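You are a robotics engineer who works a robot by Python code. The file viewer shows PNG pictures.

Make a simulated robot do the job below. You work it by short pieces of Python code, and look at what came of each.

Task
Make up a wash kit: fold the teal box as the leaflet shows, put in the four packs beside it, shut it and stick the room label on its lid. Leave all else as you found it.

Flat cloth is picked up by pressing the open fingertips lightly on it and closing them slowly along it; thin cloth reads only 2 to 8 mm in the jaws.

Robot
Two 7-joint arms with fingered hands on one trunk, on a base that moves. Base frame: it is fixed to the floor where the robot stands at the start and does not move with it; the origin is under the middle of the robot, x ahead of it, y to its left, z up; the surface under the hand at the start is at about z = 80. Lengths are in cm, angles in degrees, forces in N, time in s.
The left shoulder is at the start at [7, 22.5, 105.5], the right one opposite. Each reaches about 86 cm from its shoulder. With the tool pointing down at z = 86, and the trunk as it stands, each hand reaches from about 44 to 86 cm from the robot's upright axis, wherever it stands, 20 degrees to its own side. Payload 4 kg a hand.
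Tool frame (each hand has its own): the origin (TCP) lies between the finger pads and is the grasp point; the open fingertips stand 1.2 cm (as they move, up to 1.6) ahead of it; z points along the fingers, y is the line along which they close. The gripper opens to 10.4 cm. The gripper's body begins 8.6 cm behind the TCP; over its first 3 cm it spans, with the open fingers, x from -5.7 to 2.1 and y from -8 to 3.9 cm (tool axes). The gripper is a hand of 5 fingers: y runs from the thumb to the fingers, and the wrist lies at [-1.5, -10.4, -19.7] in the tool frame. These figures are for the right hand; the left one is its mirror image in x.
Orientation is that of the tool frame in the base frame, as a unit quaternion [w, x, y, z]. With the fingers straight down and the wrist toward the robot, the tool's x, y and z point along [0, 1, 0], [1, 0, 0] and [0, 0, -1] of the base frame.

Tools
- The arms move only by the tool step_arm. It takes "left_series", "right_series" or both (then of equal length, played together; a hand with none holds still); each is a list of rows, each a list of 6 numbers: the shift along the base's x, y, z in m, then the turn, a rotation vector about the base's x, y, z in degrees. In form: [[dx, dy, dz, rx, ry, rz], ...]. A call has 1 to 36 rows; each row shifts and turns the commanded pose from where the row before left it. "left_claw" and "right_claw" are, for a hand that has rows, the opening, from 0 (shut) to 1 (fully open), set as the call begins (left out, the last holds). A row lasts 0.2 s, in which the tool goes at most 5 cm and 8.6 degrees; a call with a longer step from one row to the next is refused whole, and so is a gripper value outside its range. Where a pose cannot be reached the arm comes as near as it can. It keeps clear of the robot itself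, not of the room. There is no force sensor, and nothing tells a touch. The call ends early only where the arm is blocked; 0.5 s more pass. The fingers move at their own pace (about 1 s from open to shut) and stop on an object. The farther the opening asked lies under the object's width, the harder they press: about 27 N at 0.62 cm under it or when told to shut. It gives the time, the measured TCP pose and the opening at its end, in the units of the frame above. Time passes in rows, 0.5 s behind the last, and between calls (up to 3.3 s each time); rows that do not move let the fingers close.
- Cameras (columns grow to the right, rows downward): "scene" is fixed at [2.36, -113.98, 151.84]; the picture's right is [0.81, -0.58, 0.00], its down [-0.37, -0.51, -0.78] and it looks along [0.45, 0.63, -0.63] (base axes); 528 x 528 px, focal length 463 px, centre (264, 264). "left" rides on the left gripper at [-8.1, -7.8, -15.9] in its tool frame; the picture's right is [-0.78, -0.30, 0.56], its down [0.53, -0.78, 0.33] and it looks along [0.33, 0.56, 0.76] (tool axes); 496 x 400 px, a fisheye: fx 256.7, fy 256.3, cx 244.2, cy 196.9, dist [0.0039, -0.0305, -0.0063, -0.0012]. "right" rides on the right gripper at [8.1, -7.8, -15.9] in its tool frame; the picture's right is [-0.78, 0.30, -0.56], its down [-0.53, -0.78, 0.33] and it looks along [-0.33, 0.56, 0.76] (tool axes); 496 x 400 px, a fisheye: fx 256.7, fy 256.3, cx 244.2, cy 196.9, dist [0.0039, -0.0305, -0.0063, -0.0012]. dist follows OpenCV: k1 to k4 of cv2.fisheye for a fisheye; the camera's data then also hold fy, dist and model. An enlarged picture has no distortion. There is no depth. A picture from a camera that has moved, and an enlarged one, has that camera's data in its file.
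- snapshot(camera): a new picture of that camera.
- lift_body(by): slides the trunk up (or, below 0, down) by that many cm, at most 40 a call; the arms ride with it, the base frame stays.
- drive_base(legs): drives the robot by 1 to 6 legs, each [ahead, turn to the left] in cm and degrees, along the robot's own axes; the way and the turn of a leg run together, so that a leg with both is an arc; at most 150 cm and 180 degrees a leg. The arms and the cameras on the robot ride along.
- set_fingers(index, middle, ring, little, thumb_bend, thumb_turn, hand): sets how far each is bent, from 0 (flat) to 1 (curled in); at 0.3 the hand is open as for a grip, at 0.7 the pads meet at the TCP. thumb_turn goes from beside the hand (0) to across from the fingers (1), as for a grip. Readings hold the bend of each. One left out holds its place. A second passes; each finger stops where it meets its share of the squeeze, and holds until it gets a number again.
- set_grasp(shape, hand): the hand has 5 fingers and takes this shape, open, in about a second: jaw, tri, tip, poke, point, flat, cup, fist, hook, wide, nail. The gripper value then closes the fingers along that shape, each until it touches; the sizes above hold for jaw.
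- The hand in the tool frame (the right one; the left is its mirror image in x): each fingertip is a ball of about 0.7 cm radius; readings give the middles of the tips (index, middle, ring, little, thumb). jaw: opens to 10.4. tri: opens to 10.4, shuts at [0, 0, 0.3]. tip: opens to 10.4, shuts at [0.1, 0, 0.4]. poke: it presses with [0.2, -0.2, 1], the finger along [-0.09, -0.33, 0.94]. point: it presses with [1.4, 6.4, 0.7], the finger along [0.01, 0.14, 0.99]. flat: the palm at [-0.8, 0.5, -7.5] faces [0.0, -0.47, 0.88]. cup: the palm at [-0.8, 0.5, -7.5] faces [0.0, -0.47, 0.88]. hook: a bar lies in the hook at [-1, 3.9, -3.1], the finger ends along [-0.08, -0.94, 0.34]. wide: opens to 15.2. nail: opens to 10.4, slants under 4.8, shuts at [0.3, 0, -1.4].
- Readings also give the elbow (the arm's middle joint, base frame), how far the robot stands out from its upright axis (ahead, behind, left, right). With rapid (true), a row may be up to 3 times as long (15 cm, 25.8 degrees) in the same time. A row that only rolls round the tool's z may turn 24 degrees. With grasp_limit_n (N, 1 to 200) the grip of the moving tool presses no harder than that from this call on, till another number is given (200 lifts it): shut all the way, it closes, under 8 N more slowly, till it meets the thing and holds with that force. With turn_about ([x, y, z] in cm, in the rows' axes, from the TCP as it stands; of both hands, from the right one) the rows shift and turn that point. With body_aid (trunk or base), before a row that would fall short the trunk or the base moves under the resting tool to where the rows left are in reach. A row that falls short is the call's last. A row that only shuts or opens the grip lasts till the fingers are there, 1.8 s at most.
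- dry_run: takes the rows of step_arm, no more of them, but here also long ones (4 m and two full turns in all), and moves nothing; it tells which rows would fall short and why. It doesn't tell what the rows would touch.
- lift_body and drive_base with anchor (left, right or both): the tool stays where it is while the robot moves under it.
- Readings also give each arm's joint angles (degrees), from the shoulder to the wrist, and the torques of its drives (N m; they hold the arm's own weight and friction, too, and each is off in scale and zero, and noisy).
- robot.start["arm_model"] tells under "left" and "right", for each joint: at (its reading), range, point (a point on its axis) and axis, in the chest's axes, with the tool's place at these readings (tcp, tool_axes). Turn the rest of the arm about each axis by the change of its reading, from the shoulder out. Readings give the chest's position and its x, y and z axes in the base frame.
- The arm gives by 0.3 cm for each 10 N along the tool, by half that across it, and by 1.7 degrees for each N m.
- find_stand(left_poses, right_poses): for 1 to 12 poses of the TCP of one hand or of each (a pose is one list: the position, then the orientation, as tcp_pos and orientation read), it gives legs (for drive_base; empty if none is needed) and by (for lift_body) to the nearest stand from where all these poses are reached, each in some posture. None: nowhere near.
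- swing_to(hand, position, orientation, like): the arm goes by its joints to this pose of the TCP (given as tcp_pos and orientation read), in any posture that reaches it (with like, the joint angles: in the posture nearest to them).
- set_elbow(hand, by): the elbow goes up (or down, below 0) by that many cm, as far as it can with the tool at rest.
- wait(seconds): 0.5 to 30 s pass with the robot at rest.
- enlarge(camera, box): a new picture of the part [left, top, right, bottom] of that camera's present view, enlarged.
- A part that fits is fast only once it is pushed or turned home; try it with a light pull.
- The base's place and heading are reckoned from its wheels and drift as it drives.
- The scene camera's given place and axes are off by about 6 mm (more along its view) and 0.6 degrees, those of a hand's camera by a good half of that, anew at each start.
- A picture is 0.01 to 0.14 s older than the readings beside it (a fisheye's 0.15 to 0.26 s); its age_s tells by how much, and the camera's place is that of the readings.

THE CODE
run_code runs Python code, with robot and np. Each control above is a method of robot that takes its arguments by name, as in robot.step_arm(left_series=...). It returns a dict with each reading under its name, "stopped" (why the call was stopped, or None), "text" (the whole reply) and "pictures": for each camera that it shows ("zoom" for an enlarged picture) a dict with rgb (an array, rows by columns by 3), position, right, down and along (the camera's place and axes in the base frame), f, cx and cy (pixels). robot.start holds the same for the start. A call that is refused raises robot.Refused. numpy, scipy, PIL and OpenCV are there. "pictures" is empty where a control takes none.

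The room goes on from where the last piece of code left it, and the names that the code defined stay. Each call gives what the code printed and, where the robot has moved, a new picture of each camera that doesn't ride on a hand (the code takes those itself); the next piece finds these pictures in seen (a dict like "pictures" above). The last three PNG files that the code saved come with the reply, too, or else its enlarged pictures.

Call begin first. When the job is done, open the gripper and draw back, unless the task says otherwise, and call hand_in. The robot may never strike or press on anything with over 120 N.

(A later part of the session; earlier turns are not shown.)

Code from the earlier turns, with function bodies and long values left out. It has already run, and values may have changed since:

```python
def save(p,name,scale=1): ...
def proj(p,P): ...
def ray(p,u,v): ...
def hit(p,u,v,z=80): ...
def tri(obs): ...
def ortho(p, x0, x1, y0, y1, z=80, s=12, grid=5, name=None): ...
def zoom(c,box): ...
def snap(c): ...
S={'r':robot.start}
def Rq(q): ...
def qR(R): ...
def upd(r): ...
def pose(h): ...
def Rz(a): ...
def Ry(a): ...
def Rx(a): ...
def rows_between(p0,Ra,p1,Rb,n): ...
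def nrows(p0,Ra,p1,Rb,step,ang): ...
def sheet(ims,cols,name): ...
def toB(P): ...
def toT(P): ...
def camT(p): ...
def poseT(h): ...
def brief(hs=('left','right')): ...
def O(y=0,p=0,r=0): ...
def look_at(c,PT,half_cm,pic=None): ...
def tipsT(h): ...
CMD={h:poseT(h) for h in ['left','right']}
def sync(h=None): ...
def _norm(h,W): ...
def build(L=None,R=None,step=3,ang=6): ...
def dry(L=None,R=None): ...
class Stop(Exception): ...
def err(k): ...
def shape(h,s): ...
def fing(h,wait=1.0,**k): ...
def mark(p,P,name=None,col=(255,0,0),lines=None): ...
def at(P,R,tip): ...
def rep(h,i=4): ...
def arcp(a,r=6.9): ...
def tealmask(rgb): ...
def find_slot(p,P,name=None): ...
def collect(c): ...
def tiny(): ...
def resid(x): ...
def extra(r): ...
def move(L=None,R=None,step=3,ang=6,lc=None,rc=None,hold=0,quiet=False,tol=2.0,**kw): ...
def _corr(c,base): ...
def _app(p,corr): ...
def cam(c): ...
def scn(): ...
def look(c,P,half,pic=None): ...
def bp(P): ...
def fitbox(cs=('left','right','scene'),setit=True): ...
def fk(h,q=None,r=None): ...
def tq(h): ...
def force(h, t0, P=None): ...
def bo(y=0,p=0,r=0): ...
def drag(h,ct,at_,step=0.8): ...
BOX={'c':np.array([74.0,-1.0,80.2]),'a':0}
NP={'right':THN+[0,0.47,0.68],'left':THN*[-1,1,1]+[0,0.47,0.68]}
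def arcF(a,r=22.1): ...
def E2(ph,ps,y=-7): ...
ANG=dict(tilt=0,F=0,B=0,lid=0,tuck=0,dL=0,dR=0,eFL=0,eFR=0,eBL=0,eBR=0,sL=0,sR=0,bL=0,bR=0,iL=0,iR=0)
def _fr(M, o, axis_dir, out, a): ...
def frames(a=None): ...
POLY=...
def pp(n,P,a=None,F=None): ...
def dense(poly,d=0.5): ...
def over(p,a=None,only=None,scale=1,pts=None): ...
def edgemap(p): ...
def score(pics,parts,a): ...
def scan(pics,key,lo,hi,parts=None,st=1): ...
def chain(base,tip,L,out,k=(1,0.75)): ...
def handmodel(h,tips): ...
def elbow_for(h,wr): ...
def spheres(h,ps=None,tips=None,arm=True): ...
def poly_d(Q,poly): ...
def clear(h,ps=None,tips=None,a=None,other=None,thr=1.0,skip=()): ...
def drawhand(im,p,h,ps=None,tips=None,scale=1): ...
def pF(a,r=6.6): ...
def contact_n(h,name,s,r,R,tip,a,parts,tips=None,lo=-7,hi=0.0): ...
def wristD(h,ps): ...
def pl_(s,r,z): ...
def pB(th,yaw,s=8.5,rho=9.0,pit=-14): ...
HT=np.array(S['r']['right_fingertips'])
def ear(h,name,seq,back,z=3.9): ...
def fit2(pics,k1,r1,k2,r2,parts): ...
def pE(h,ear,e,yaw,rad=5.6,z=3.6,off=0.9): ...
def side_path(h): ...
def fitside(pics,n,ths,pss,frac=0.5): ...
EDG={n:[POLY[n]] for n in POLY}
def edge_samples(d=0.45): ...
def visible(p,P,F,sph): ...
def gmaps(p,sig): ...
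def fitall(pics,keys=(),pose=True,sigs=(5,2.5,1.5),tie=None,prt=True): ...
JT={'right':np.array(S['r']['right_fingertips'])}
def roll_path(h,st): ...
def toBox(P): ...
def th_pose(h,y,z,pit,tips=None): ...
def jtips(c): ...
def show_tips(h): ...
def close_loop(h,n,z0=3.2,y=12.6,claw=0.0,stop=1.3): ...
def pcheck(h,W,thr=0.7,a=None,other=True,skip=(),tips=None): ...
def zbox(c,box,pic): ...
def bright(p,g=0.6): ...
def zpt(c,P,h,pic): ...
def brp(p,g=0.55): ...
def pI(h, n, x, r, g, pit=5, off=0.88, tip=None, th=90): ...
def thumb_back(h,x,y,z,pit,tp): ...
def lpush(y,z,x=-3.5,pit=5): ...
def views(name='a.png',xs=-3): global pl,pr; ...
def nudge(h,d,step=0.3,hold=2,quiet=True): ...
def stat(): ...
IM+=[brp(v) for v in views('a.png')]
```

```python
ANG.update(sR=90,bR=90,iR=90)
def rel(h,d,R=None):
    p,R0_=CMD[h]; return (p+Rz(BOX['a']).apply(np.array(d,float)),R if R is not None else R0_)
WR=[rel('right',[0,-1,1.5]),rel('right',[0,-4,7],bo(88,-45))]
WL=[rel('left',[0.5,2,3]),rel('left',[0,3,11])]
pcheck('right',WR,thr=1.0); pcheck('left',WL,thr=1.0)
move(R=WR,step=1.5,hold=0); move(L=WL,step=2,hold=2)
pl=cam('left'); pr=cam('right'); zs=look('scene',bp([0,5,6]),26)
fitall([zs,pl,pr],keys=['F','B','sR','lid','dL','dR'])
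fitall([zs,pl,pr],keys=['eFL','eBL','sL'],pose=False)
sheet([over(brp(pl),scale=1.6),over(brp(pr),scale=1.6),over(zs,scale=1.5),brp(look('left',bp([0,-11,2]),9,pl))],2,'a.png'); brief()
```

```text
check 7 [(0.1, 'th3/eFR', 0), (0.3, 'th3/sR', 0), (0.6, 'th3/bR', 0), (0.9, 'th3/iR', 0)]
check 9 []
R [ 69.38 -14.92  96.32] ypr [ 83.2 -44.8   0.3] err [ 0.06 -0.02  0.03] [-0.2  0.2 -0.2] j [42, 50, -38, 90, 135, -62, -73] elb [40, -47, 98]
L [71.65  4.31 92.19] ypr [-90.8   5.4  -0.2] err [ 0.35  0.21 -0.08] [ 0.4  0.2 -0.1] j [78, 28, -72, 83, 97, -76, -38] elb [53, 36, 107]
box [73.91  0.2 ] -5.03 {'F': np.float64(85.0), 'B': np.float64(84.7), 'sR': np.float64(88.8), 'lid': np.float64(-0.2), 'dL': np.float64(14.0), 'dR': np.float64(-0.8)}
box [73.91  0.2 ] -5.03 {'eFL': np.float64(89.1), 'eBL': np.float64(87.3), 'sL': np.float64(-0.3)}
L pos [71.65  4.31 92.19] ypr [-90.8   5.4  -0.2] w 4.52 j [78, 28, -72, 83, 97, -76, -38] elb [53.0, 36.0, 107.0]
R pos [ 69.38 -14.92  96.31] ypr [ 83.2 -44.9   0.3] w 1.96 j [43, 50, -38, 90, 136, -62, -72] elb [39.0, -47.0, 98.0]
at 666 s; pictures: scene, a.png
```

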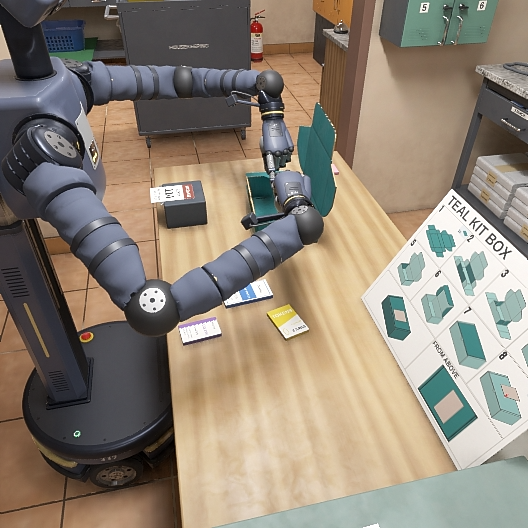

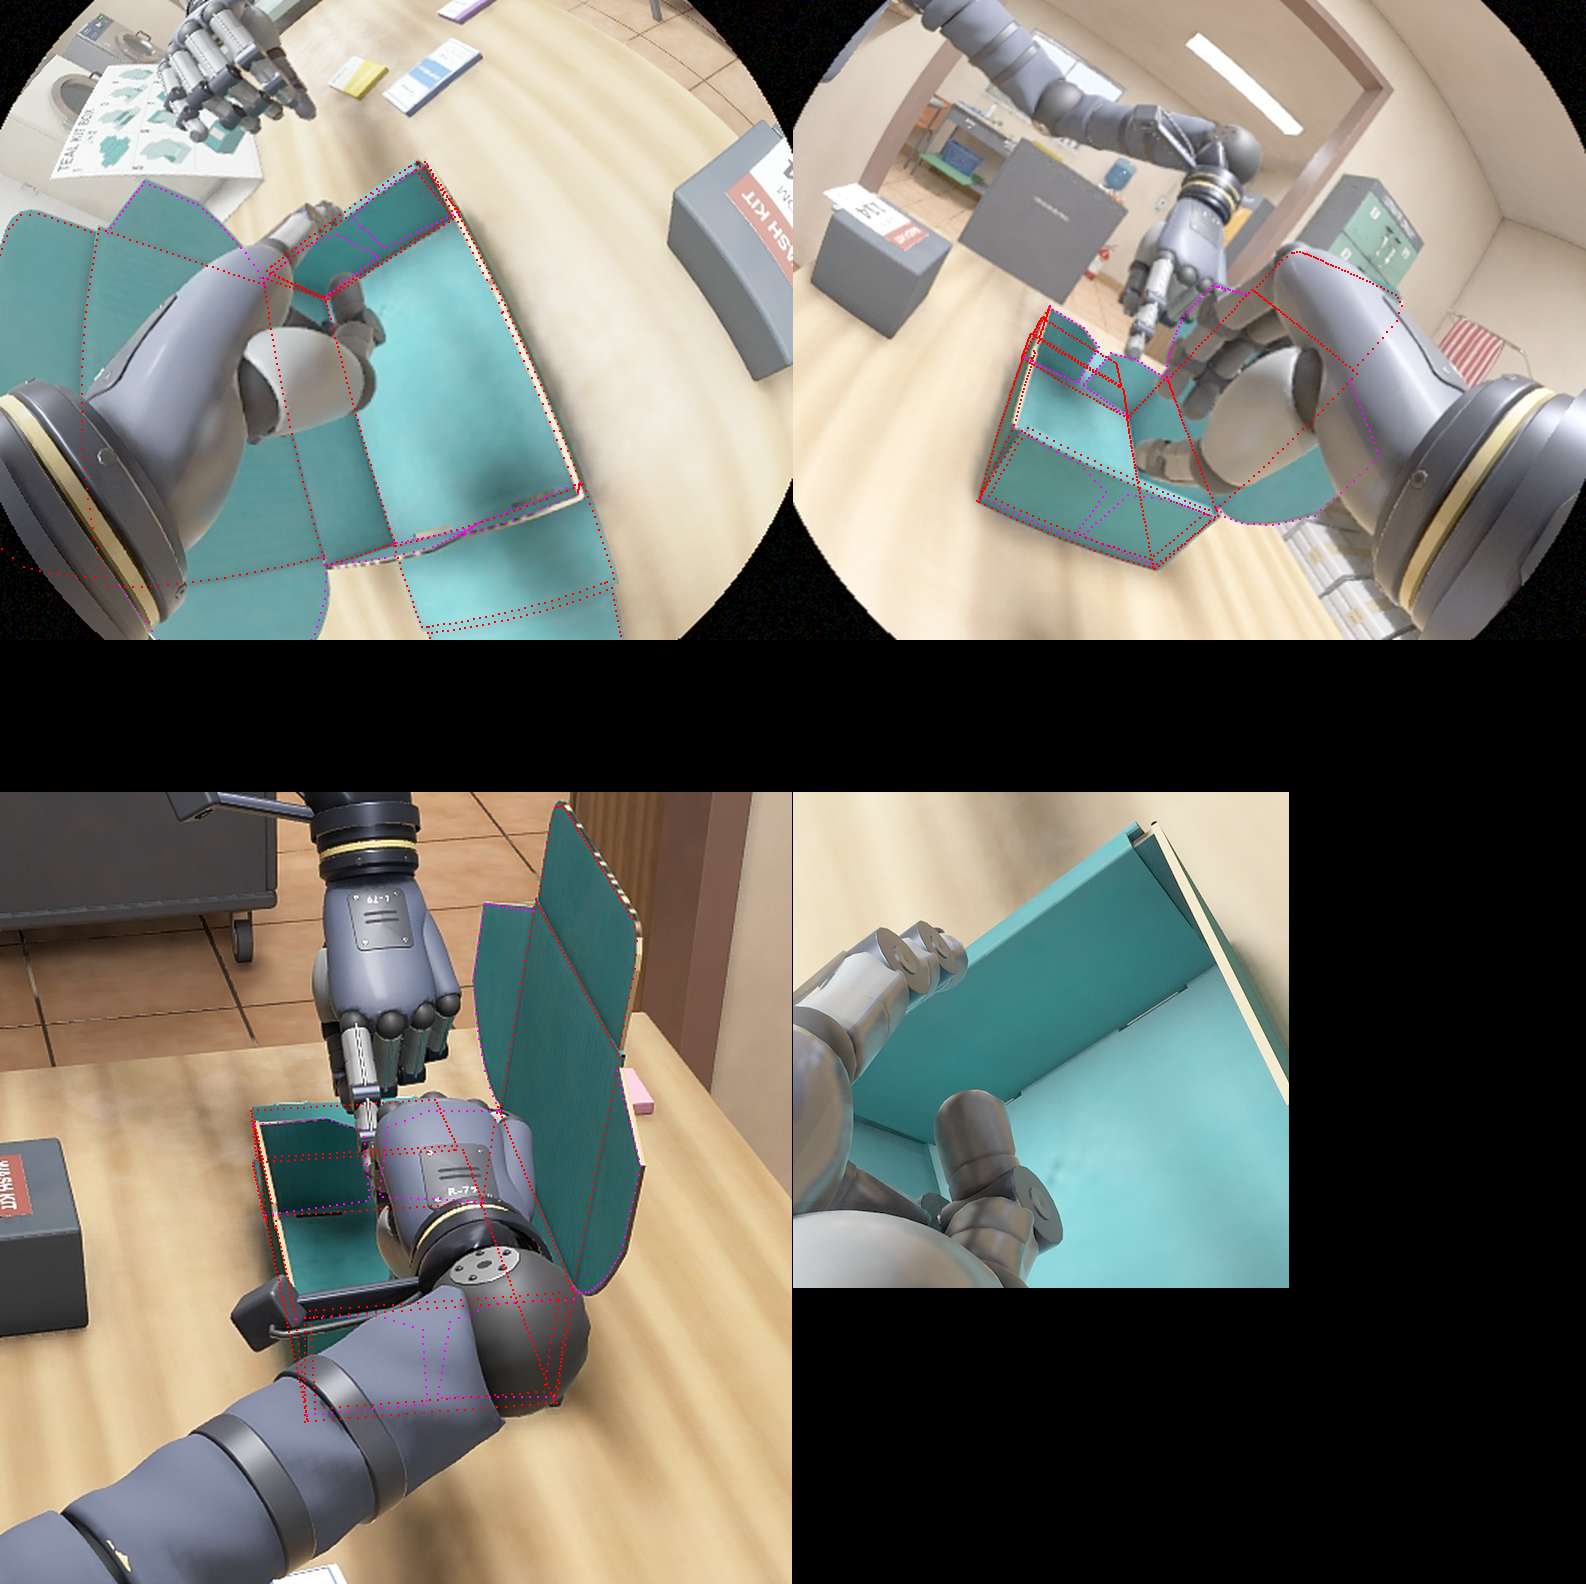

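```python
def elb(): 
    for h in ('left','right'):
        e=toT(S['r'][h+'_elbow'])
        if e[2]<90: print('LOW ELBOW',h,np.round(e,1))
Rh=bo(0,-3)
WL=[(bp([-3,14,14]),bo(-90,0)),(bp([-1.5,26,12]),bo(-90,-5))]
WR=[(bp([-8,-14,18]),bo(45,-20)),at(bp([-2.5,-3,15]),Rh,HT[1])]
pcheck('left',WL,thr=1.5); dry(L=WL)
move(L=WL); shape('left','nail')
pcheck('right',WR,thr=1.5); dry(R=WR)
def side_path(h,x=0):
    n=h[0].upper(); sg=1 if h=='right' else -1; W=[]; AA=[]
    for th,ps,r,off,pit in [(0,4,6.8,0,-6),(0,12,6.8,0,-9),(0,22,6.85,0,-12),(0,33,6.9,0,-12),(3,45,7.0,0,-12),(15,50,7.1,0,-12),(30,48,7.1,-.1,-12),(45,42,6.7,-.25,-12),(60,35,6.2,-.3,-12),(75,30,5.8,-.3,-12),(88,28,5.6,-.2,-12)]:
        a={'s'+n:th,'b'+n:ps/2,'i'+n:ps/2}; AA.append(a); W.append(at(pp('i'+n,[x,r,off],a),bo(90*sg,pit),NP[h]))
    return W,AA
W,AA=side_path('left',-1.5)
print([wristD('left',w) for w in W]); dry(L=[at(bp([-1.5,28,0.5]),bo(-90,-5),NP['left'])]+W)
```

```text
check 16 []
every row is in reach
L [74.88 26.25 91.91] ypr [-95.1  -4.7  -0.3] err [ 0.19  0.02 -0.09] [ 0.4  0.2 -0.1] j [72, 45, -62, 65, 113, -90, -77] elb [48, 45, 107]
left nail [[-0.05, 5.83, 0.24], [0.88, -0.24, -4.68], [2.5, -0.74, -5.46], [3.65, -0.8, -6.3], [-0.02, -5.81, 0.2]]
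check 18 []
every row is in reach
[np.float64(57.2), np.float64(57.4), np.float64(57.4), np.float64(57.0), np.float64(56.2), np.float64(55.1), np.float64(54.2), np.float64(53.5), np.float64(52.9), np.float64(52.5), np.float64(52.2)]
every row is in reach
at 672 s; pictures: scene
```

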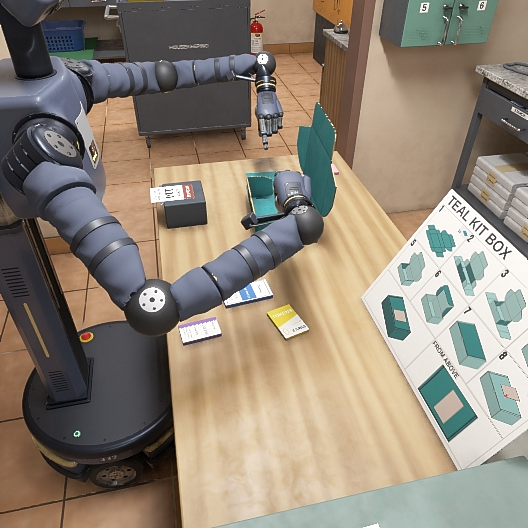

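```python
move(R=WR); elb()
fing('right',wait=3,index=0.5,middle=0.5,ring=0.5,little=0.42,thumb_bend=0.1,thumb_turn=0.5)
move(L=[CMD['left']],lc=0.46,hold=6); print(S['r']['left_fingertips'],S['r']['left_grip_width'])
wh=at(bp([-2.5,-3,0.1]),Rh,HT[1]); pcheck('right',[wh],thr=1.2); dry(R=[wh])
pl=cam('left'); pr=cam('right'); zs=look('scene',bp([0,5,6]),26)
fitall([zs,pl,pr,look('left',bp([0,20,0]),10,pl)],keys=['F','B','sL','iL'],sigs=(2.5,1.5))
sheet([over(brp(pl),scale=1.6),over(brp(pr),scale=1.6)],2,'a.png')
```

```text
R [68.1  -1.19 95.28] ypr [-5.1 -3.3  0.1] err [0.15 0.06 0.05] [ 0.1 -0.3 -0. ] j [71, 18, -69, 112, 36, -108, 80] elb [54, -31, 104]
right [0.5, 0.5, 0.5, 0.42, 0.0, 0.5] [[0.56, 3.28, 0.38], [-1.11, 3.3, 0.42], [-2.85, 3.37, 0.0], [-4.32, 4.49, -1.27], [7.11, -7.11, -2.87]]
L [74.91 26.28 91.88] ypr [-95.1  -4.7  -0.3] err [ 0.22  0.04 -0.12] [ 0.4  0.2 -0.1] j [72, 45, -62, 65, 113, -89, -77] elb [47, 45, 107]
[[-0.09, 3.11, -1.43], [0.88, -0.24, -4.68], [2.5, -0.74, -5.46], [3.71, -0.81, -6.15], [-0.03, -3.1, -1.41]] 4.84
check 10 [(-0.9, 'ix3/floor', 9), (-0.8, 'mid3/floor', 9), (-0.7, 'mid3/table', 9), (-0.6, 'ix3/table', 9), (-0.5, 'ring3/floor', 9), (-0.2, 'ring3/table', 9), (0.4, 'mid2/floor', 9), (0.4, 'th1/F', 9)]
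every row is in reach
box [74.09  0.2 ] -4.89 {'F': np.float64(85.6), 'B': np.float64(85.0), 'sL': np.float64(2.3), 'iL': np.float64(-3.6)}
at 686 s; pictures: scene, a.png
```

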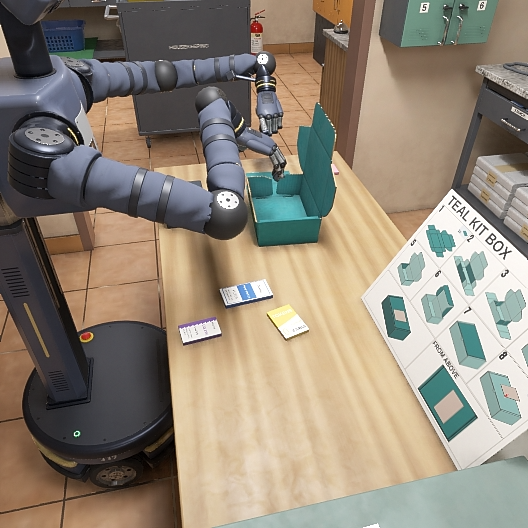

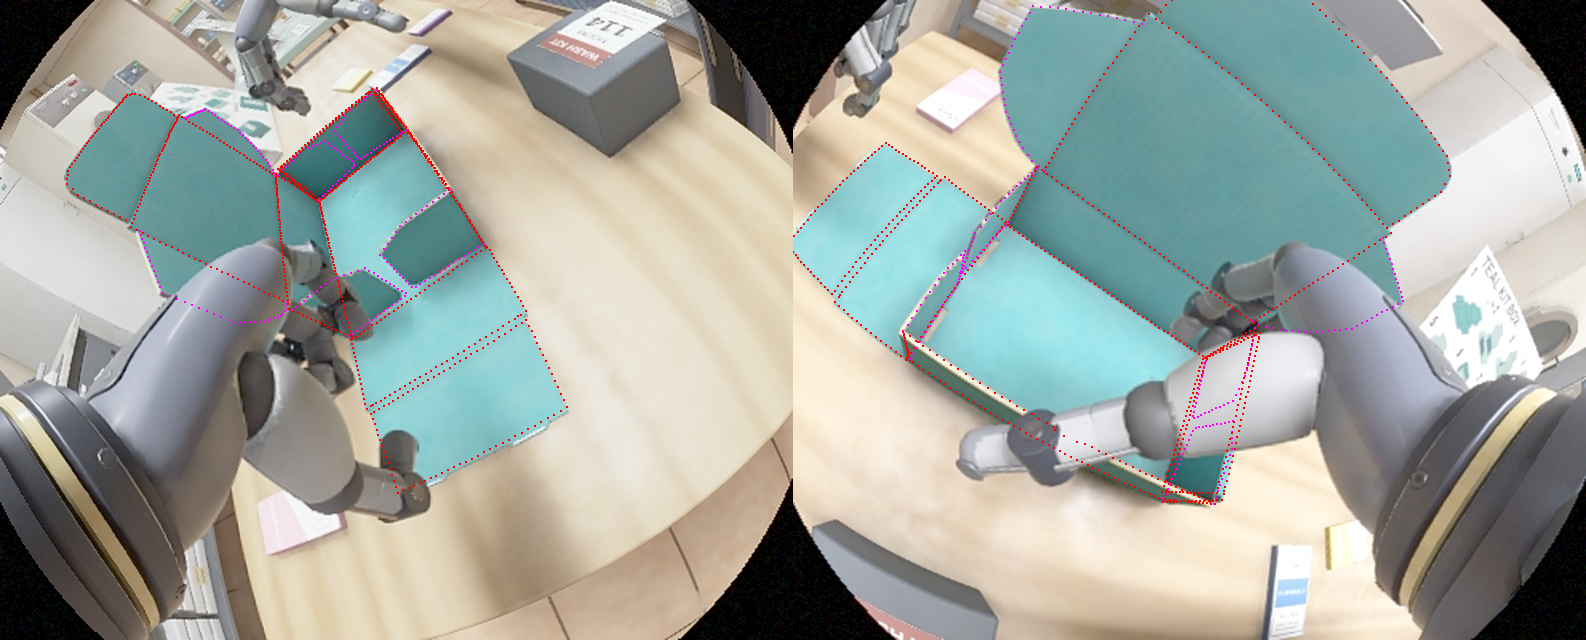

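```python
ANG.update(sL=0,bL=0,iL=0)
move(R=[at(bp([-2.5,-3,2]),Rh,HT[1])],step=2,quiet=True,hold=1); tR0=tq('right')
move(R=[at(bp([-2.5,-3,0.15]),Rh,HT[1])],step=0.6,hold=1); print(force('right',tR0)); elb()
Rl=bo(-90,-5)
move(L=[at(bp([-1.5,29,4]),Rl,NP['left'])],step=2,hold=2)
pl=cam('left'); z1=look('left',bp([-2.5,26.5,0]),6,pl)
im=ortho(z1,*(np.array([-7,4])+bp([0,27,0])[0]),*(np.array([-4,4])+bp([0,27,0])[1]),z=80.2,s=60,grid=1)
sheet([over(z1,pts=[bp([x,27.3,0.2]) for x in (-3,-1.5,0)]),im],2,'a.png'); print(bp([-1.5,27.3,0]))
```

```text
R [68.51 -1.28 81.17] ypr [-4.9 -4.5  0.2] err [ 0.37 -0.02  0.79] [ 0.1 -1.6  0.1] j [59, 20, -80, 107, 20, -93, 84] elb [51, -32, 97]
[ -4.4   1.  -11.8]
L [75.09 26.49 83.5 ] ypr [-95.1  -4.6  -0.2] err [0.15 0.   0.  ] [ 0.4  0.1 -0.2] j [66, 43, -64, 59, 112, -84, -85] elb [47, 43, 104]
[74.92259435 27.5284977  80.        ]
at 692 s; pictures: scene, a.png
```

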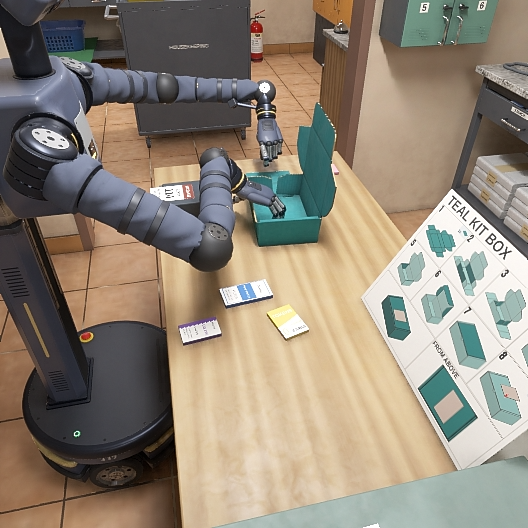

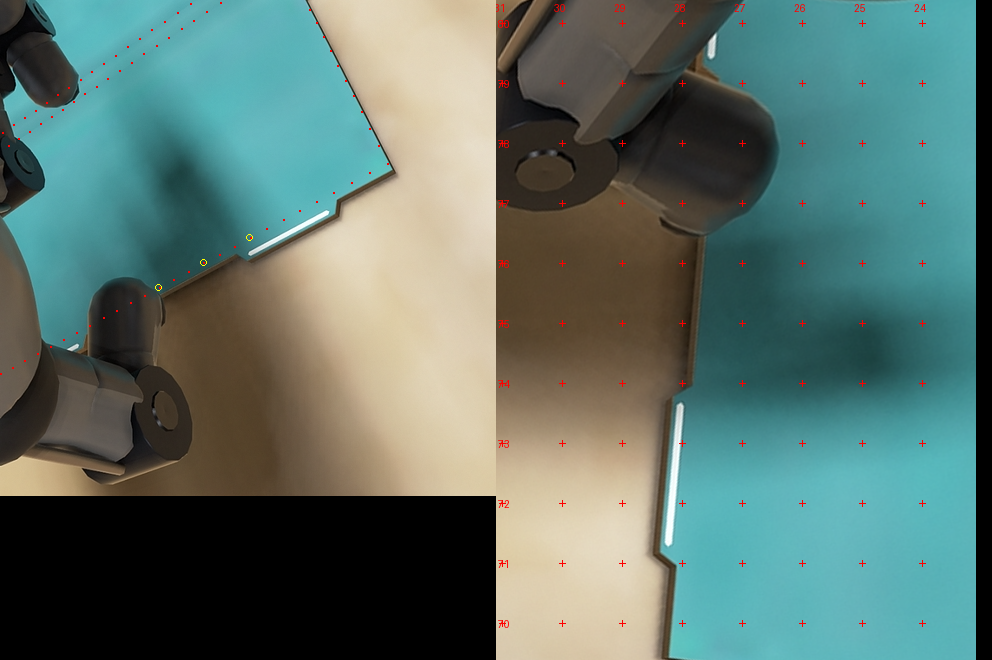

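```python
move(L=[at(bp([-1.3,28.6,0.8]),Rl,NP['left'])],step=1.5,quiet=True); tL0=tq('left')
move(L=[at(bp([-1.3,28.2,-0.1]),Rl,NP['left'])],step=0.6,quiet=True); print(force('left',tL0)); err('left')
move(L=[at(bp([-1.3,27.4,-0.1]),Rl,NP['left'])],step=0.4,quiet=True); print(force('left',tL0))
move(L=[at(bp([-1.3,27.05,-0.1]),Rl,NP['left'])],step=0.4,quiet=True,hold=1); F_=force('left',tL0); print(F_); err('left')
pl=cam('left'); pr=cam('right')
sheet([brp(look('left',bp([-2.5,26.5,0]),4,pl)),brp(look('right',bp([-1.5,27,0]),4,pr))],2,'a.png')
```

```text
[ 0.1 -2.1 -5.4]
L [75.3  25.88 79.58] ypr [-94.9  -4.5  -0.1] err [0.23 0.2  0.18] [ 0.5  0.  -0. ] j [62, 40, -64, 56, 110, -82, -88] elb [48, 42, 102]
[-0.3 -3.1 -3.9]
[-0.8 -7.9 -5.6]
L [75.13 25.09 79.68] ypr [-95.   -4.3  -0. ] err [0.16 0.56 0.28] [ 0.7 -0.  -0.2] j [62, 40, -64, 57, 110, -81, -87] elb [48, 42, 102]
at 696 s; pictures: scene, a.png
```

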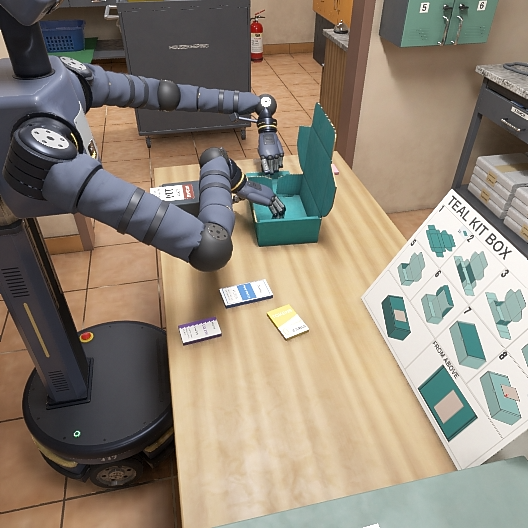

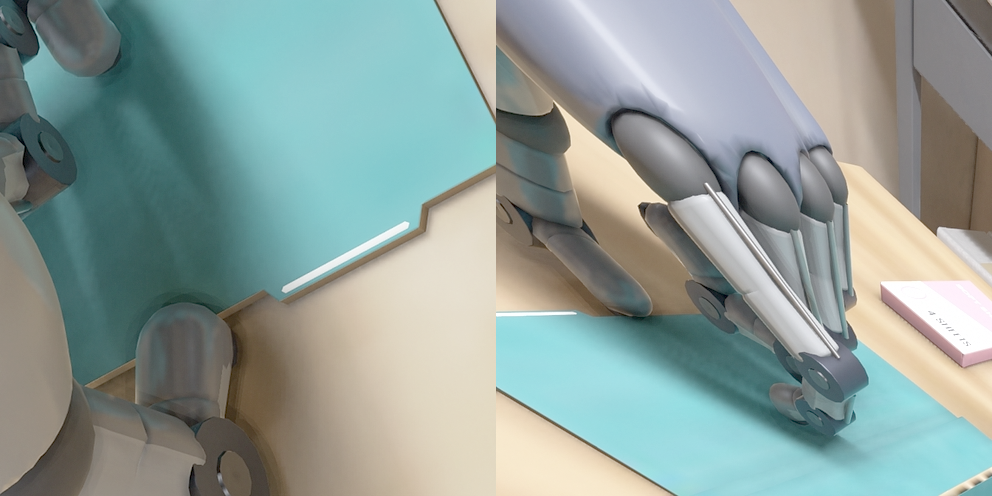

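```python
BOX['c']=BOX['c']+Rz(BOX['a']).apply([0,0.1,0])
W,AA=side_path('left',-1.3)
for w,a in zip(W,AA): print(clear('left',w,a=a,other=spheres('right'),thr=0.6,skip=('iL','table')))
move(L=W[:5],step=1.2,ang=4,hold=1); print(force('left',tL0))
pl=cam('left'); pr=cam('right')
sheet([over(brp(look('left',bp([-1,22,2]),9,pl)),a=AA[4],only=['sL','iL']),over(brp(look('right',bp([-1.5,22,2]),9,pr)),a=AA[4],only=['sL','iL'])],2,'a.png')
```

```text
L [74.92 22.6  85.6 ] ypr [-94.9 -11.4  -0.4] err [ 0.15  0.35 -0.24] [ 0.6  0.3 -0.1] j [65, 42, -62, 62, 116, -83, -82] elb [48, 43, 103]
[ 0.3 -4.4 -0.1]
at 699 s; pictures: scene, a.png
```

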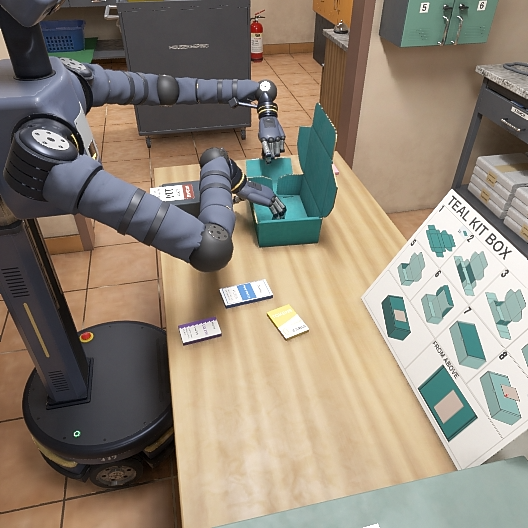

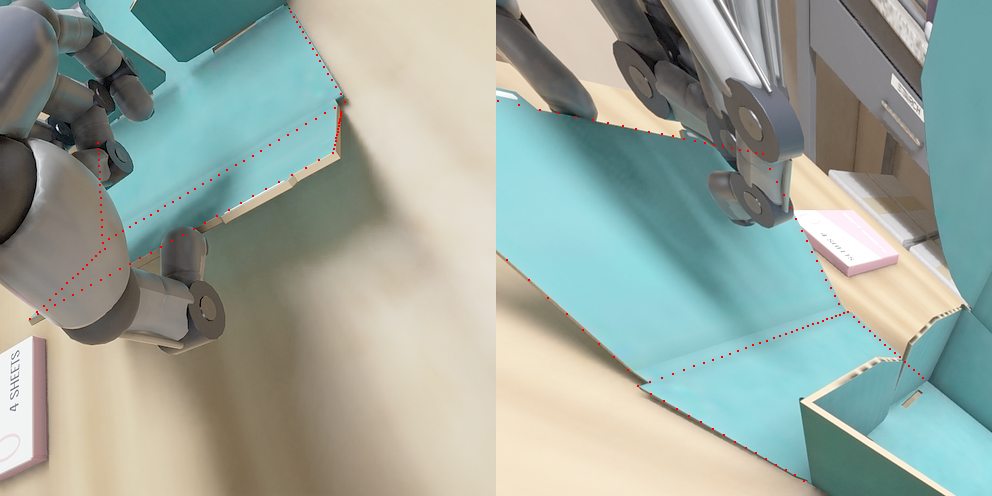

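```python
move(L=W[5:9],step=1.2,ang=4,hold=1); print(force('left',tL0))
pl=cam('left'); pr=cam('right')
ANG.update(AA[8])
pics=[pl,pr,look('right',bp([-1.5,15,7]),12,pr),look('left',bp([-1,15,7]),10,pl)]
fitall(pics,['sL','bL+iL'])
a={'sL':90,'bL':20,'iL':20}; w=at(pp('iL',[-1.3,5.6,-.2],a),bo(-90,-12),NP['left']); print(clear('left',w,a=a,other=spheres('right')))
sheet([over(brp(p),only=['sL','iL','eFL','eBL']) for p in pics[2:]],2,'a.png')
```

```text
L [74.14 13.18 93.43] ypr [-94.9 -11.4  -0.3] err [0.15 0.06 0.05] [ 0.6  0.2 -0.1] j [71, 38, -62, 74, 114, -79, -64] elb [50, 41, 105]
[ 0.9 -3.5  0.6]
box [7.398e+01 6.000e-02] -5.23 {'sL': np.float64(52.1), 'bL+iL': np.float64(23.5)}
th3/iL:0.2
at 702 s; pictures: scene, a.png
```

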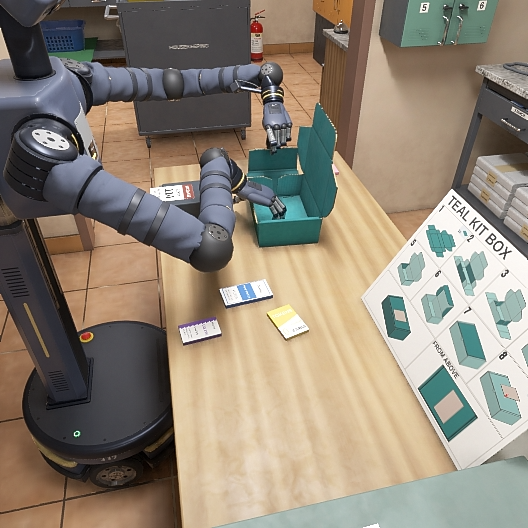

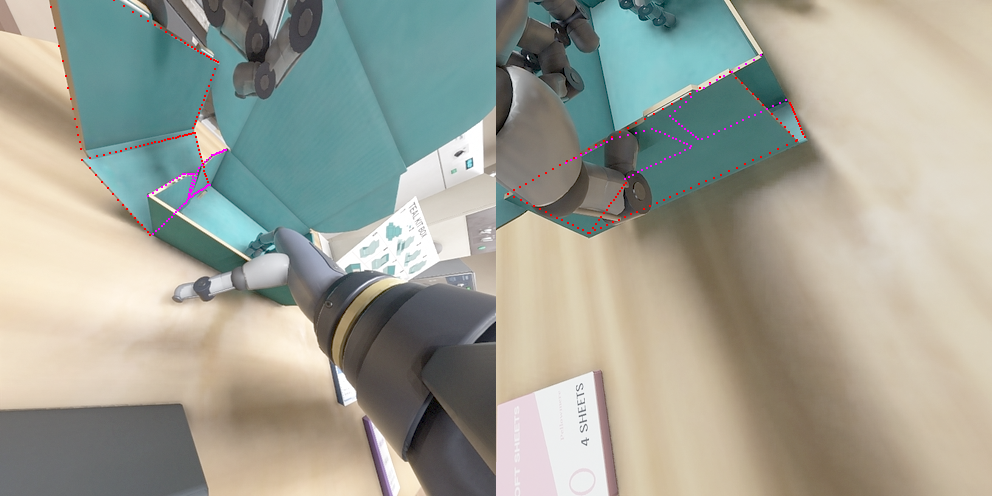

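```python
def gap(n1,n2,a):
    F=frames(a); P=pp(n1,dense(POLY[n1]+POLY[n1][:1]),F=F); Q=(P-F[n2][:3,3])@F[n2][:3,:3]; d=poly_d(Q,POLY[n2]); i=d.argmin(); return round(float(d[i]),2),np.round(toBox(P[i]),1)
fitall([pl,pr,pics[2],look('scene',bp([5,10,12]),16)],['B','lid','dL'],pose=False)
for th,ps_ in [(52,47),(60,42),(70,36),(80,32),(90,30),(90,40),(90,60)]:
    a={'sL':th,'bL':ps_/2,'iL':ps_/2}; print(th,ps_,gap('iL','dL',a),gap('sL','dL',a))
z1=look('right',bp([7,15,11]),5,pr); z2=look('scene',bp([7,15,11]),6)
sheet([over(brp(p),only=['sL','iL','dL']) for p in (z1,z2)],2,'a.png')
```

```text
box [7.398e+01 6.000e-02] -5.23 {'B': np.float64(84.4), 'lid': np.float64(0.0), 'dL': np.float64(15.9)}
52 47 (0.24, array([ 7.1, 15.8, 12.3])) (4.35, array([ 7.7, 16.5,  6.1]))
60 42 (0.24, array([ 7.2, 15. , 10.9])) (3.33, array([ 7.7, 15.7,  6.7]))
70 36 (0.37, array([ 7.3, 13.9,  9.9])) (2.16, array([ 7.7, 14.4,  7.3]))
80 32 (0.5, array([ 7.3, 12.9,  8.7])) (1.14, array([ 7.7, 13.2,  7.6]))
90 30 (0.74, array([ 7.4, 11.7,  8.4])) (0.54, array([ 7.7, 11.9,  7.7]))
90 40 (0.75, array([ 7.4, 11.6,  8.3])) (0.54, array([ 7.7, 11.9,  7.7]))
90 60 (0.77, array([ 7.4, 11.5,  8.3])) (0.54, array([ 7.7, 11.9,  7.7]))
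at 702 s; pictures: a.png
```

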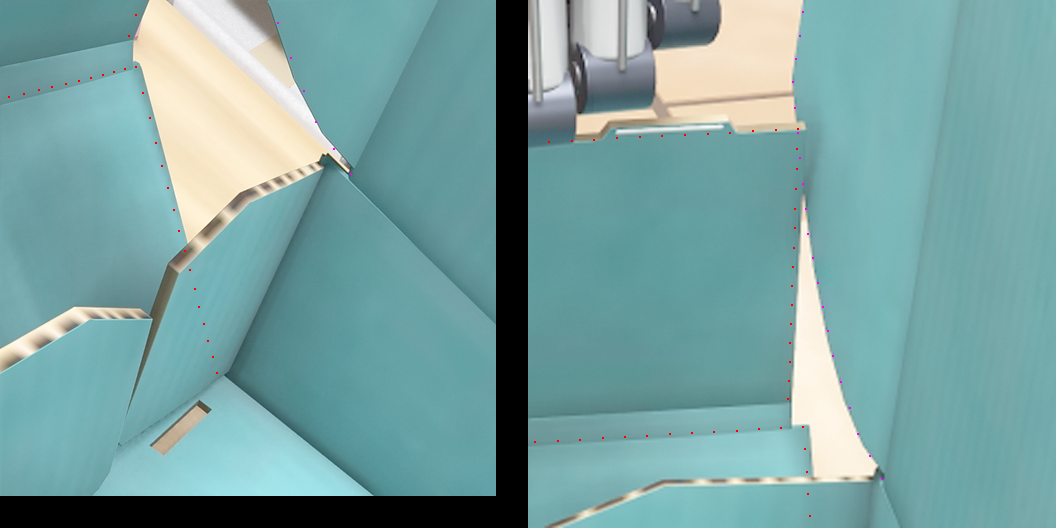

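```python
POLY['iL']=POLY['iR']=[(-7.0,0),(-7.05,7.3),(7.05,7.3),(7.0,0)]; EDG['iL']=[POLY['iL']]; EDG['iR']=[POLY['iR']]; ES=edge_samples()
W,AA=side_path('left',-1.3)
a={'sL':90,'bL':20,'iL':20}; w=at(pp('iL',[-1.3,5.6,-.2],a),bo(-90,-12),NP['left'])
move(L=W[9:]+[w],step=1.2,ang=4,hold=1); print(force('left',tL0))
pr=cam('right'); ANG.update(a); pics=[pr,look('right',bp([-1.5,12,7]),12,pr),look('scene',bp([0,10,8]),14)]
fitall(pics,['sL','bL+iL'],pose=False); ims=[over(brp(p),only=['sL','iL','eFL','eBL']) for p in pics[1:]]
move(L=[W[10],W[9],W[8]],step=1.5,quiet=True); move(L=[rel('left',[0,8,1])],hold=2,quiet=True)
pr=cam('right'); pl=cam('left'); ANG.update(sL=58,bL=10,iL=10); pics=[pr,look('right',bp([-1.5,15,7]),12,pr),look('scene',bp([0,10,8]),14),pl]
fitall(pics,['sL','bL+iL']); ims+=[over(brp(p),only=['sL','iL','eFL','eBL']) for p in pics[1:3]]
sheet(ims,2,'a.png'); brief()
```

```text
L [73.49  5.69 92.63] ypr [-94.9 -11.4  -0.3] err [0.21 0.13 0.04] [0.6 0.2 0.3] j [71, 31, -65, 76, 111, -73, -58] elb [52, 38, 105]
[ 0.8 -3.4  0.3]
box [7.398e+01 6.000e-02] -5.23 {'sL': np.float64(89.6), 'bL+iL': np.float64(21.2)}
box [73.98 -0.09] -4.95 {'sL': np.float64(52.9), 'bL+iL': np.float64(11.0)}
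L pos [74.83 21.   94.22] ypr [-94.9 -11.5  -0.3] w 4.79 j [72, 42, -60, 67, 117, -86, -72] elb [48.0, 43.0, 107.0]
R pos [68.4  -1.06 81.14] ypr [-5.  -4.7  0.1] w 11.24 j [59, 20, -81, 107, 20, -93, 84] elb [51.0, -32.0, 98.0]
at 707 s; pictures: scene, a.png
```

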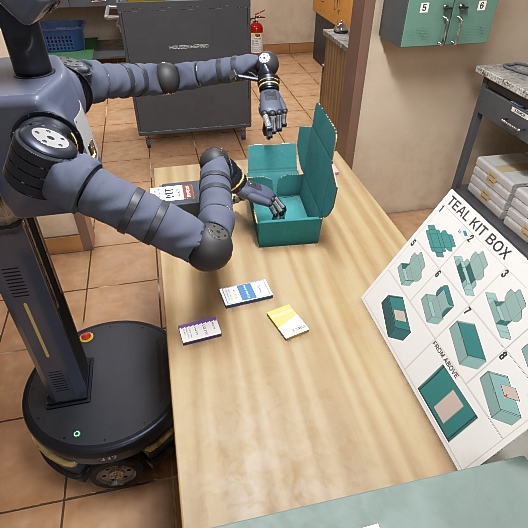

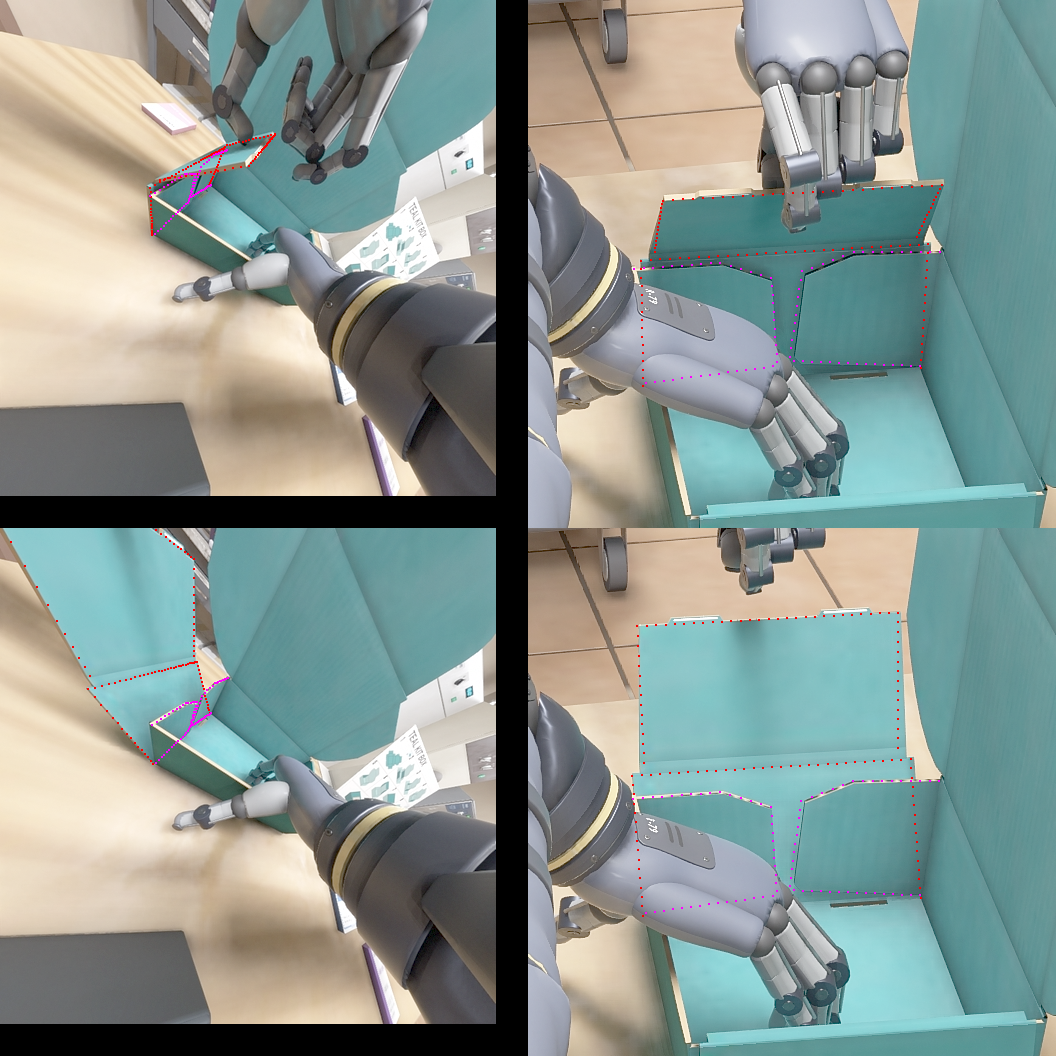

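```python
move(L=[(bp([-1.5,26,18]),bo(-90,-25))],quiet=True); shape('left','jaw')
move(L=[CMD['left']],lc=0.55,hold=6)
JT['left']=np.array(S['r']['left_fingertips']); print(JT['left'])
ST=[(53,22,5.8,3.2,-40),(53,22,5.8,1.3,-40),(72,22,5.6,1.0,-38),(85,27,5.6,1.0,-35),(90,40,5.5,0.95,-33),(90,58,5.3,0.9,-31)]
W,AA=roll_path('left',ST)
W2=[th_pose('left',12.95,6.6,-28),th_pose('left',12.8,5.6,-24)]
for w,a in zip(W+W2,AA+[{'sL':90,'bL':38,'iL':38},{'sL':90,'bL':46,'iL':46}]): print([round(v) for v in a.values()],wristD('left',w),'thumb',np.round(toBox(w[0]+w[1].apply(JT['left'][4])),1),clear('left',w,a=a,other=spheres('right'),thr=0.6))
W0=[rel('left',[0,3,0]),(W[0][0]+[0,1.5,2],W[0][1]),W[0]]
pcheck('left',W0,thr=1.2); dry(L=W0+W[1:]+W2)
```

```text
left jaw [[-0.59, 5.74, 0.36], [1.13, 5.94, 0.42], [2.72, 6.03, 0.0], [4.2, 5.39, -1.69], [0.02, -5.82, 0.24]]
L [74.88 26.1  97.87] ypr [-94.9 -24.8  -0. ] err [ 0.15  0.16 -0.13] [0.2 0.  0.1] j [70, 44, -53, 56, 127, -95, -80] elb [47, 44, 106]
[[-0.6   3.5   0.44]
 [ 1.13  3.56  0.41]
 [ 2.63  3.71  0.  ]
 [ 4.15  3.88 -1.24]
 [-0.01 -3.6   0.28]]
[53, 11, 11] 61.1 thumb [-1.  26.9  7.1] 
[53, 11, 11] 60.2 thumb [-1.  25.   7.5] mid2/iL:-0.1 mid3/iL:-0.1 ring3/iL:0.3 ring2/iL:0.4 ix3/iL:0.5
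[72, 11, 11] 57.7 thumb [-1.  20.6  9.4] mid2/iL:0.1 mid3/iL:0.1 ix3/iL:0.2 ring3/iL:0.3
[85, 14, 14] 56.2 thumb [-1.  17.2  9.9] ix3/iL:0.1 mid3/iL:0.1 ring3/iL:0.4 mid2/iL:0.5
[90, 20, 20] 55.4 thumb [-1.  14.9  9.4] ix3/iL:0.1 mid3/iL:0.1 ring3/iL:0.4
[90, 29, 29] 55.2 thumb [-1.  13.7  8.3] ix3/iL:0.0 mid3/iL:0.0 ring3/iL:0.4
[90, 38, 38] 55.0 thumb [-1.1 12.9  6.6] ix3/iL:-0.5 mid3/iL:-0.5 ring3/iL:-0.1 th3/sL:0.2 th3/eFL:0.3
[90, 46, 46] 54.8 thumb [-1.1 12.8  5.6] ix3/iL:-0.5 mid3/iL:-0.5 ring3/iL:-0.0 th3/sL:0.1 th3/eFL:0.2
check 9 []
every row is in reach
at 713 s; pictures: scene
```

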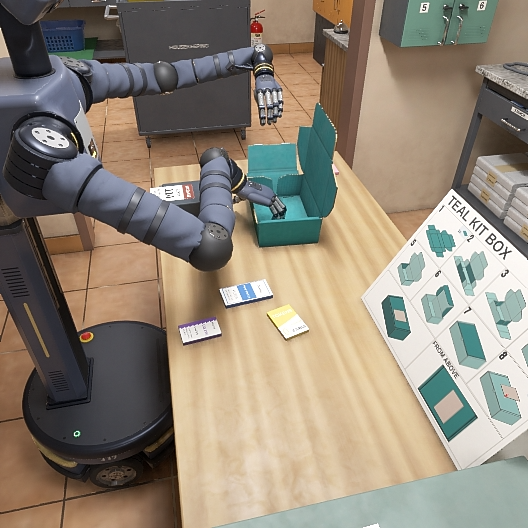

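```python
print(clear('right',a={'sL':90,'bL':50,'iL':50},thr=1.5))
move(L=W0,step=2,quiet=True); tL0=tq('left')
move(L=W[1:]+W2,step=1.2,ang=4,hold=1); print(force('left',tL0)); elb()
ANG.update(sL=90,bL=46,iL=46)
pl=cam('left'); pr=cam('right'); pics=[look('right',bp([0,9,7]),9,pr),look('left',bp([-2,9,7]),10,pl),look('scene',bp([0,9,6]),12),pr,pl]
fitall(pics,['F','B','sL','bL','iL'])
sheet([over(brp(p),only=['sL','iL','F','B']) for p in pics[:3]],3,'a.png'); show_tips('left')
```

```text
ix3/floor:0.0 mid3/floor:0.1 ix3/table:0.3 mid3/table:0.3 ring3/floor:0.4 ring3/table:0.7 th1/F:0.8
L [73.9   9.66 87.4 ] ypr [-94.9 -23.9   0. ] err [0.18 0.06 0.08] [ 0.1 -0.   0. ] j [60, 35, -59, 69, 121, -72, -76] elb [49, 40, 100]
[ 1.7 -1.6 -1.9]
box [74.01  0.4 ] -5.37 {'F': np.float64(85.9), 'B': np.float64(84.7), 'sL': np.float64(92.6), 'bL': np.float64(48.6), 'iL': np.float64(44.0)}
5.8 [[-1.5, 5.8, 8.5], [0.2, 5.7, 8.5], [-1.0, 12.4, 5.7]]
at 720 s; pictures: scene, a.png
```

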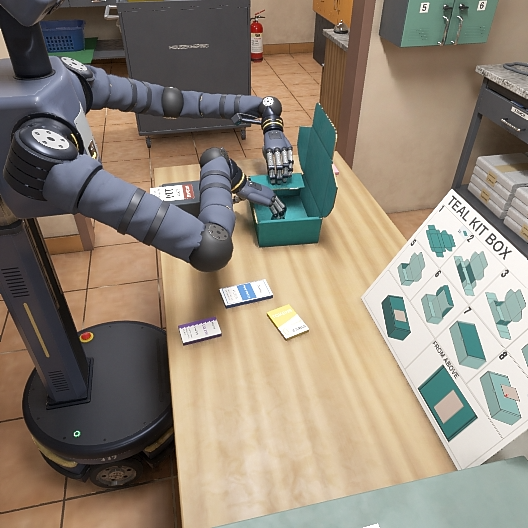

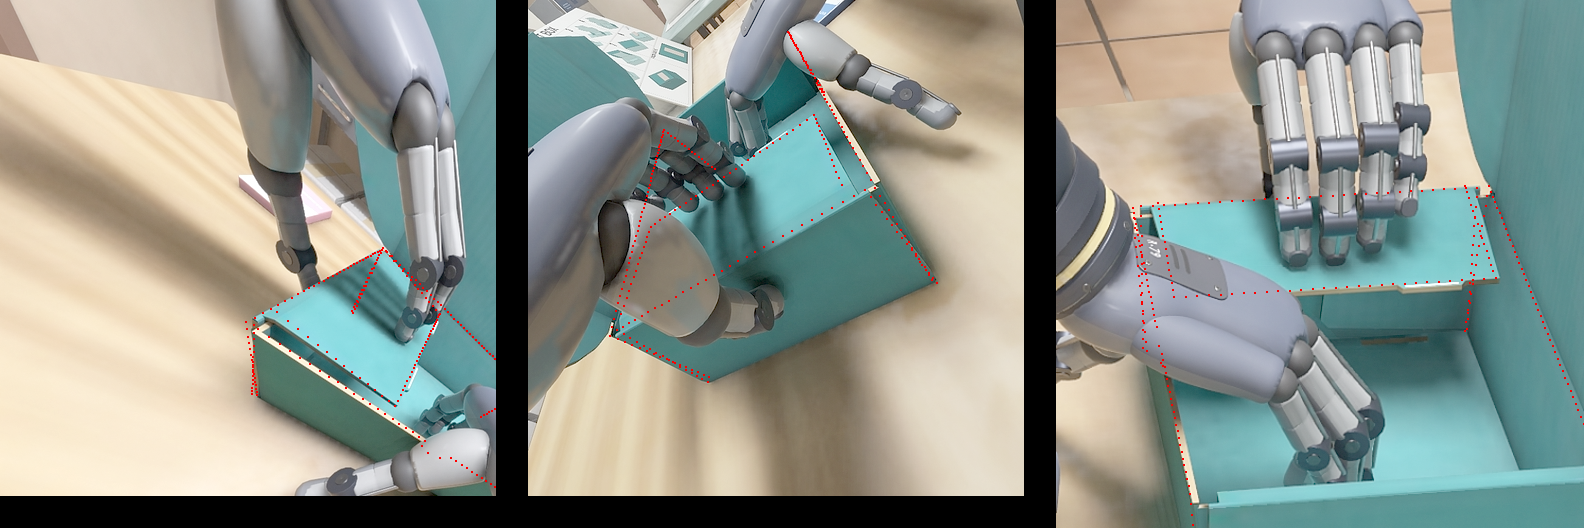

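```python
BOX['c']=np.array([74.0,0.15,80.2]); BOX['a']=-5.1
move(R=[rel('right',[0,0,1.2])],step=0.6,quiet=True,hold=1); show_tips('left')
WR=[rel('right',[0,-1,14]),(bp([-6,-12,17]),bo(40,0))]
pcheck('right',WR,thr=1.0); move(R=WR,step=2.5); elb()
fing('right',index=0,middle=1,ring=1,little=1,thumb_bend=0.3,thumb_turn=1,wait=3); fing('right',thumb_bend=1,thumb_turn=1,wait=2)
RT=np.array(S['r']['right_fingertips'])
w1,a1_=pI('right','L',-5.0,5.3,-16); w0=(w1[0]+[0,-1.5,3.5],w1[1])
WR=[(w0[0]+[0,-4,2],w0[1]),w0]
pcheck('right',WR+[w1],thr=1.0); dry(R=WR+[w1]); print(np.round(toBox(w1[0]+w1[1].apply(RT[0])),2))
```

```text
5.82 [[-1.5, 6.1, 8.4], [0.2, 6.1, 8.5], [-0.9, 12.6, 5.6]]
check 17 []
R [ 66.96 -11.35  97.19] ypr [35.1 -0.4  0.3] err [ 0.   -0.08  0.19] [ 0.4 -0.1  0.2] j [71, 46, -61, 119, 66, -78, 32] elb [47, -45, 106]
right [0.0, 1.0, 1.0, 0.91, 0.16, 0.97] [[1.16, 9.6, -2.34], [-0.92, -0.73, -5.64], [-2.4, -0.95, -6.45], [-3.3, -1.89, -4.97], [0.02, -6.02, 0.13]]
right [0.0, 1.0, 1.0, 1.0, 1.0, 0.94] [[1.16, 9.6, -2.34], [-0.92, -0.73, -5.64], [-2.33, -0.93, -6.34], [-3.6, -0.96, -6.73], [1.09, 3.62, -3.34]]
check 14 [(1.8, 'ix3/other-ix2', 12), (2.0, 'ix3/other-ix1', 11)]
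every row is in reach
[-4.92  6.59 10.4 ]
at 731 s; pictures: scene
```

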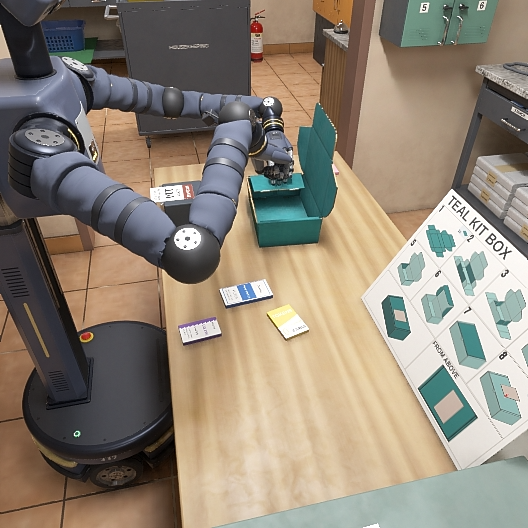

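```python
move(R=WR,step=2,hold=2); elb()
pl=cam('left'); pr=cam('right'); pics=[look('right',bp([0,7,7]),10,pr),look('left',bp([-2,9,7]),10,pl),look('scene',bp([0,5,6]),18),pr,pl]
fitall(pics,['F','B','sL','bL','iL'])
sheet([over(brp(p),only=['sL','iL','F','B']) for p in pics[:3]],3,'a.png'); show_tips('left'); show_tips('right')
for g in [-10,8,25,45,70,90]:
    w,a=pI('right','L',-4.5,5.5,g); print(g,clear('right',w,a=a,thr=0.8))
```

```text
R [69.42 -4.15 92.61] ypr [81.9  4.8 -0.2] err [-0.03  0.03  0.21] [ 0.2 -0.3 -0. ] j [71, 29, -64, 93, 87, -78, -24] elb [52, -37, 105]
box [73.96  0.37] -4.76 {'F': np.float64(86.8), 'B': np.float64(84.1), 'sL': np.float64(89.8), 'bL': np.float64(56.2), 'iL': np.float64(44.3)}
5.76 [[-1.4, 5.9, 8.4], [0.4, 5.7, 8.3], [-0.8, 12.4, 5.6]]
4.6 [[-4.7, 4.9, 14.1], [-3.3, -5.2, 18.3], [-5.0, -0.9, 15.6]]
-10 ix3/iL:-0.2 ix2/iL:0.8
8 ix3/iL:-0.1
25 ix3/iL:-0.1
45 ix3/iL:-0.1
70 ix3/iL:-0.0
90 ix3/iL:0.0 ix3/eFL:0.5 ix3/sL:0.7
at 734 s; pictures: scene, a.png
```

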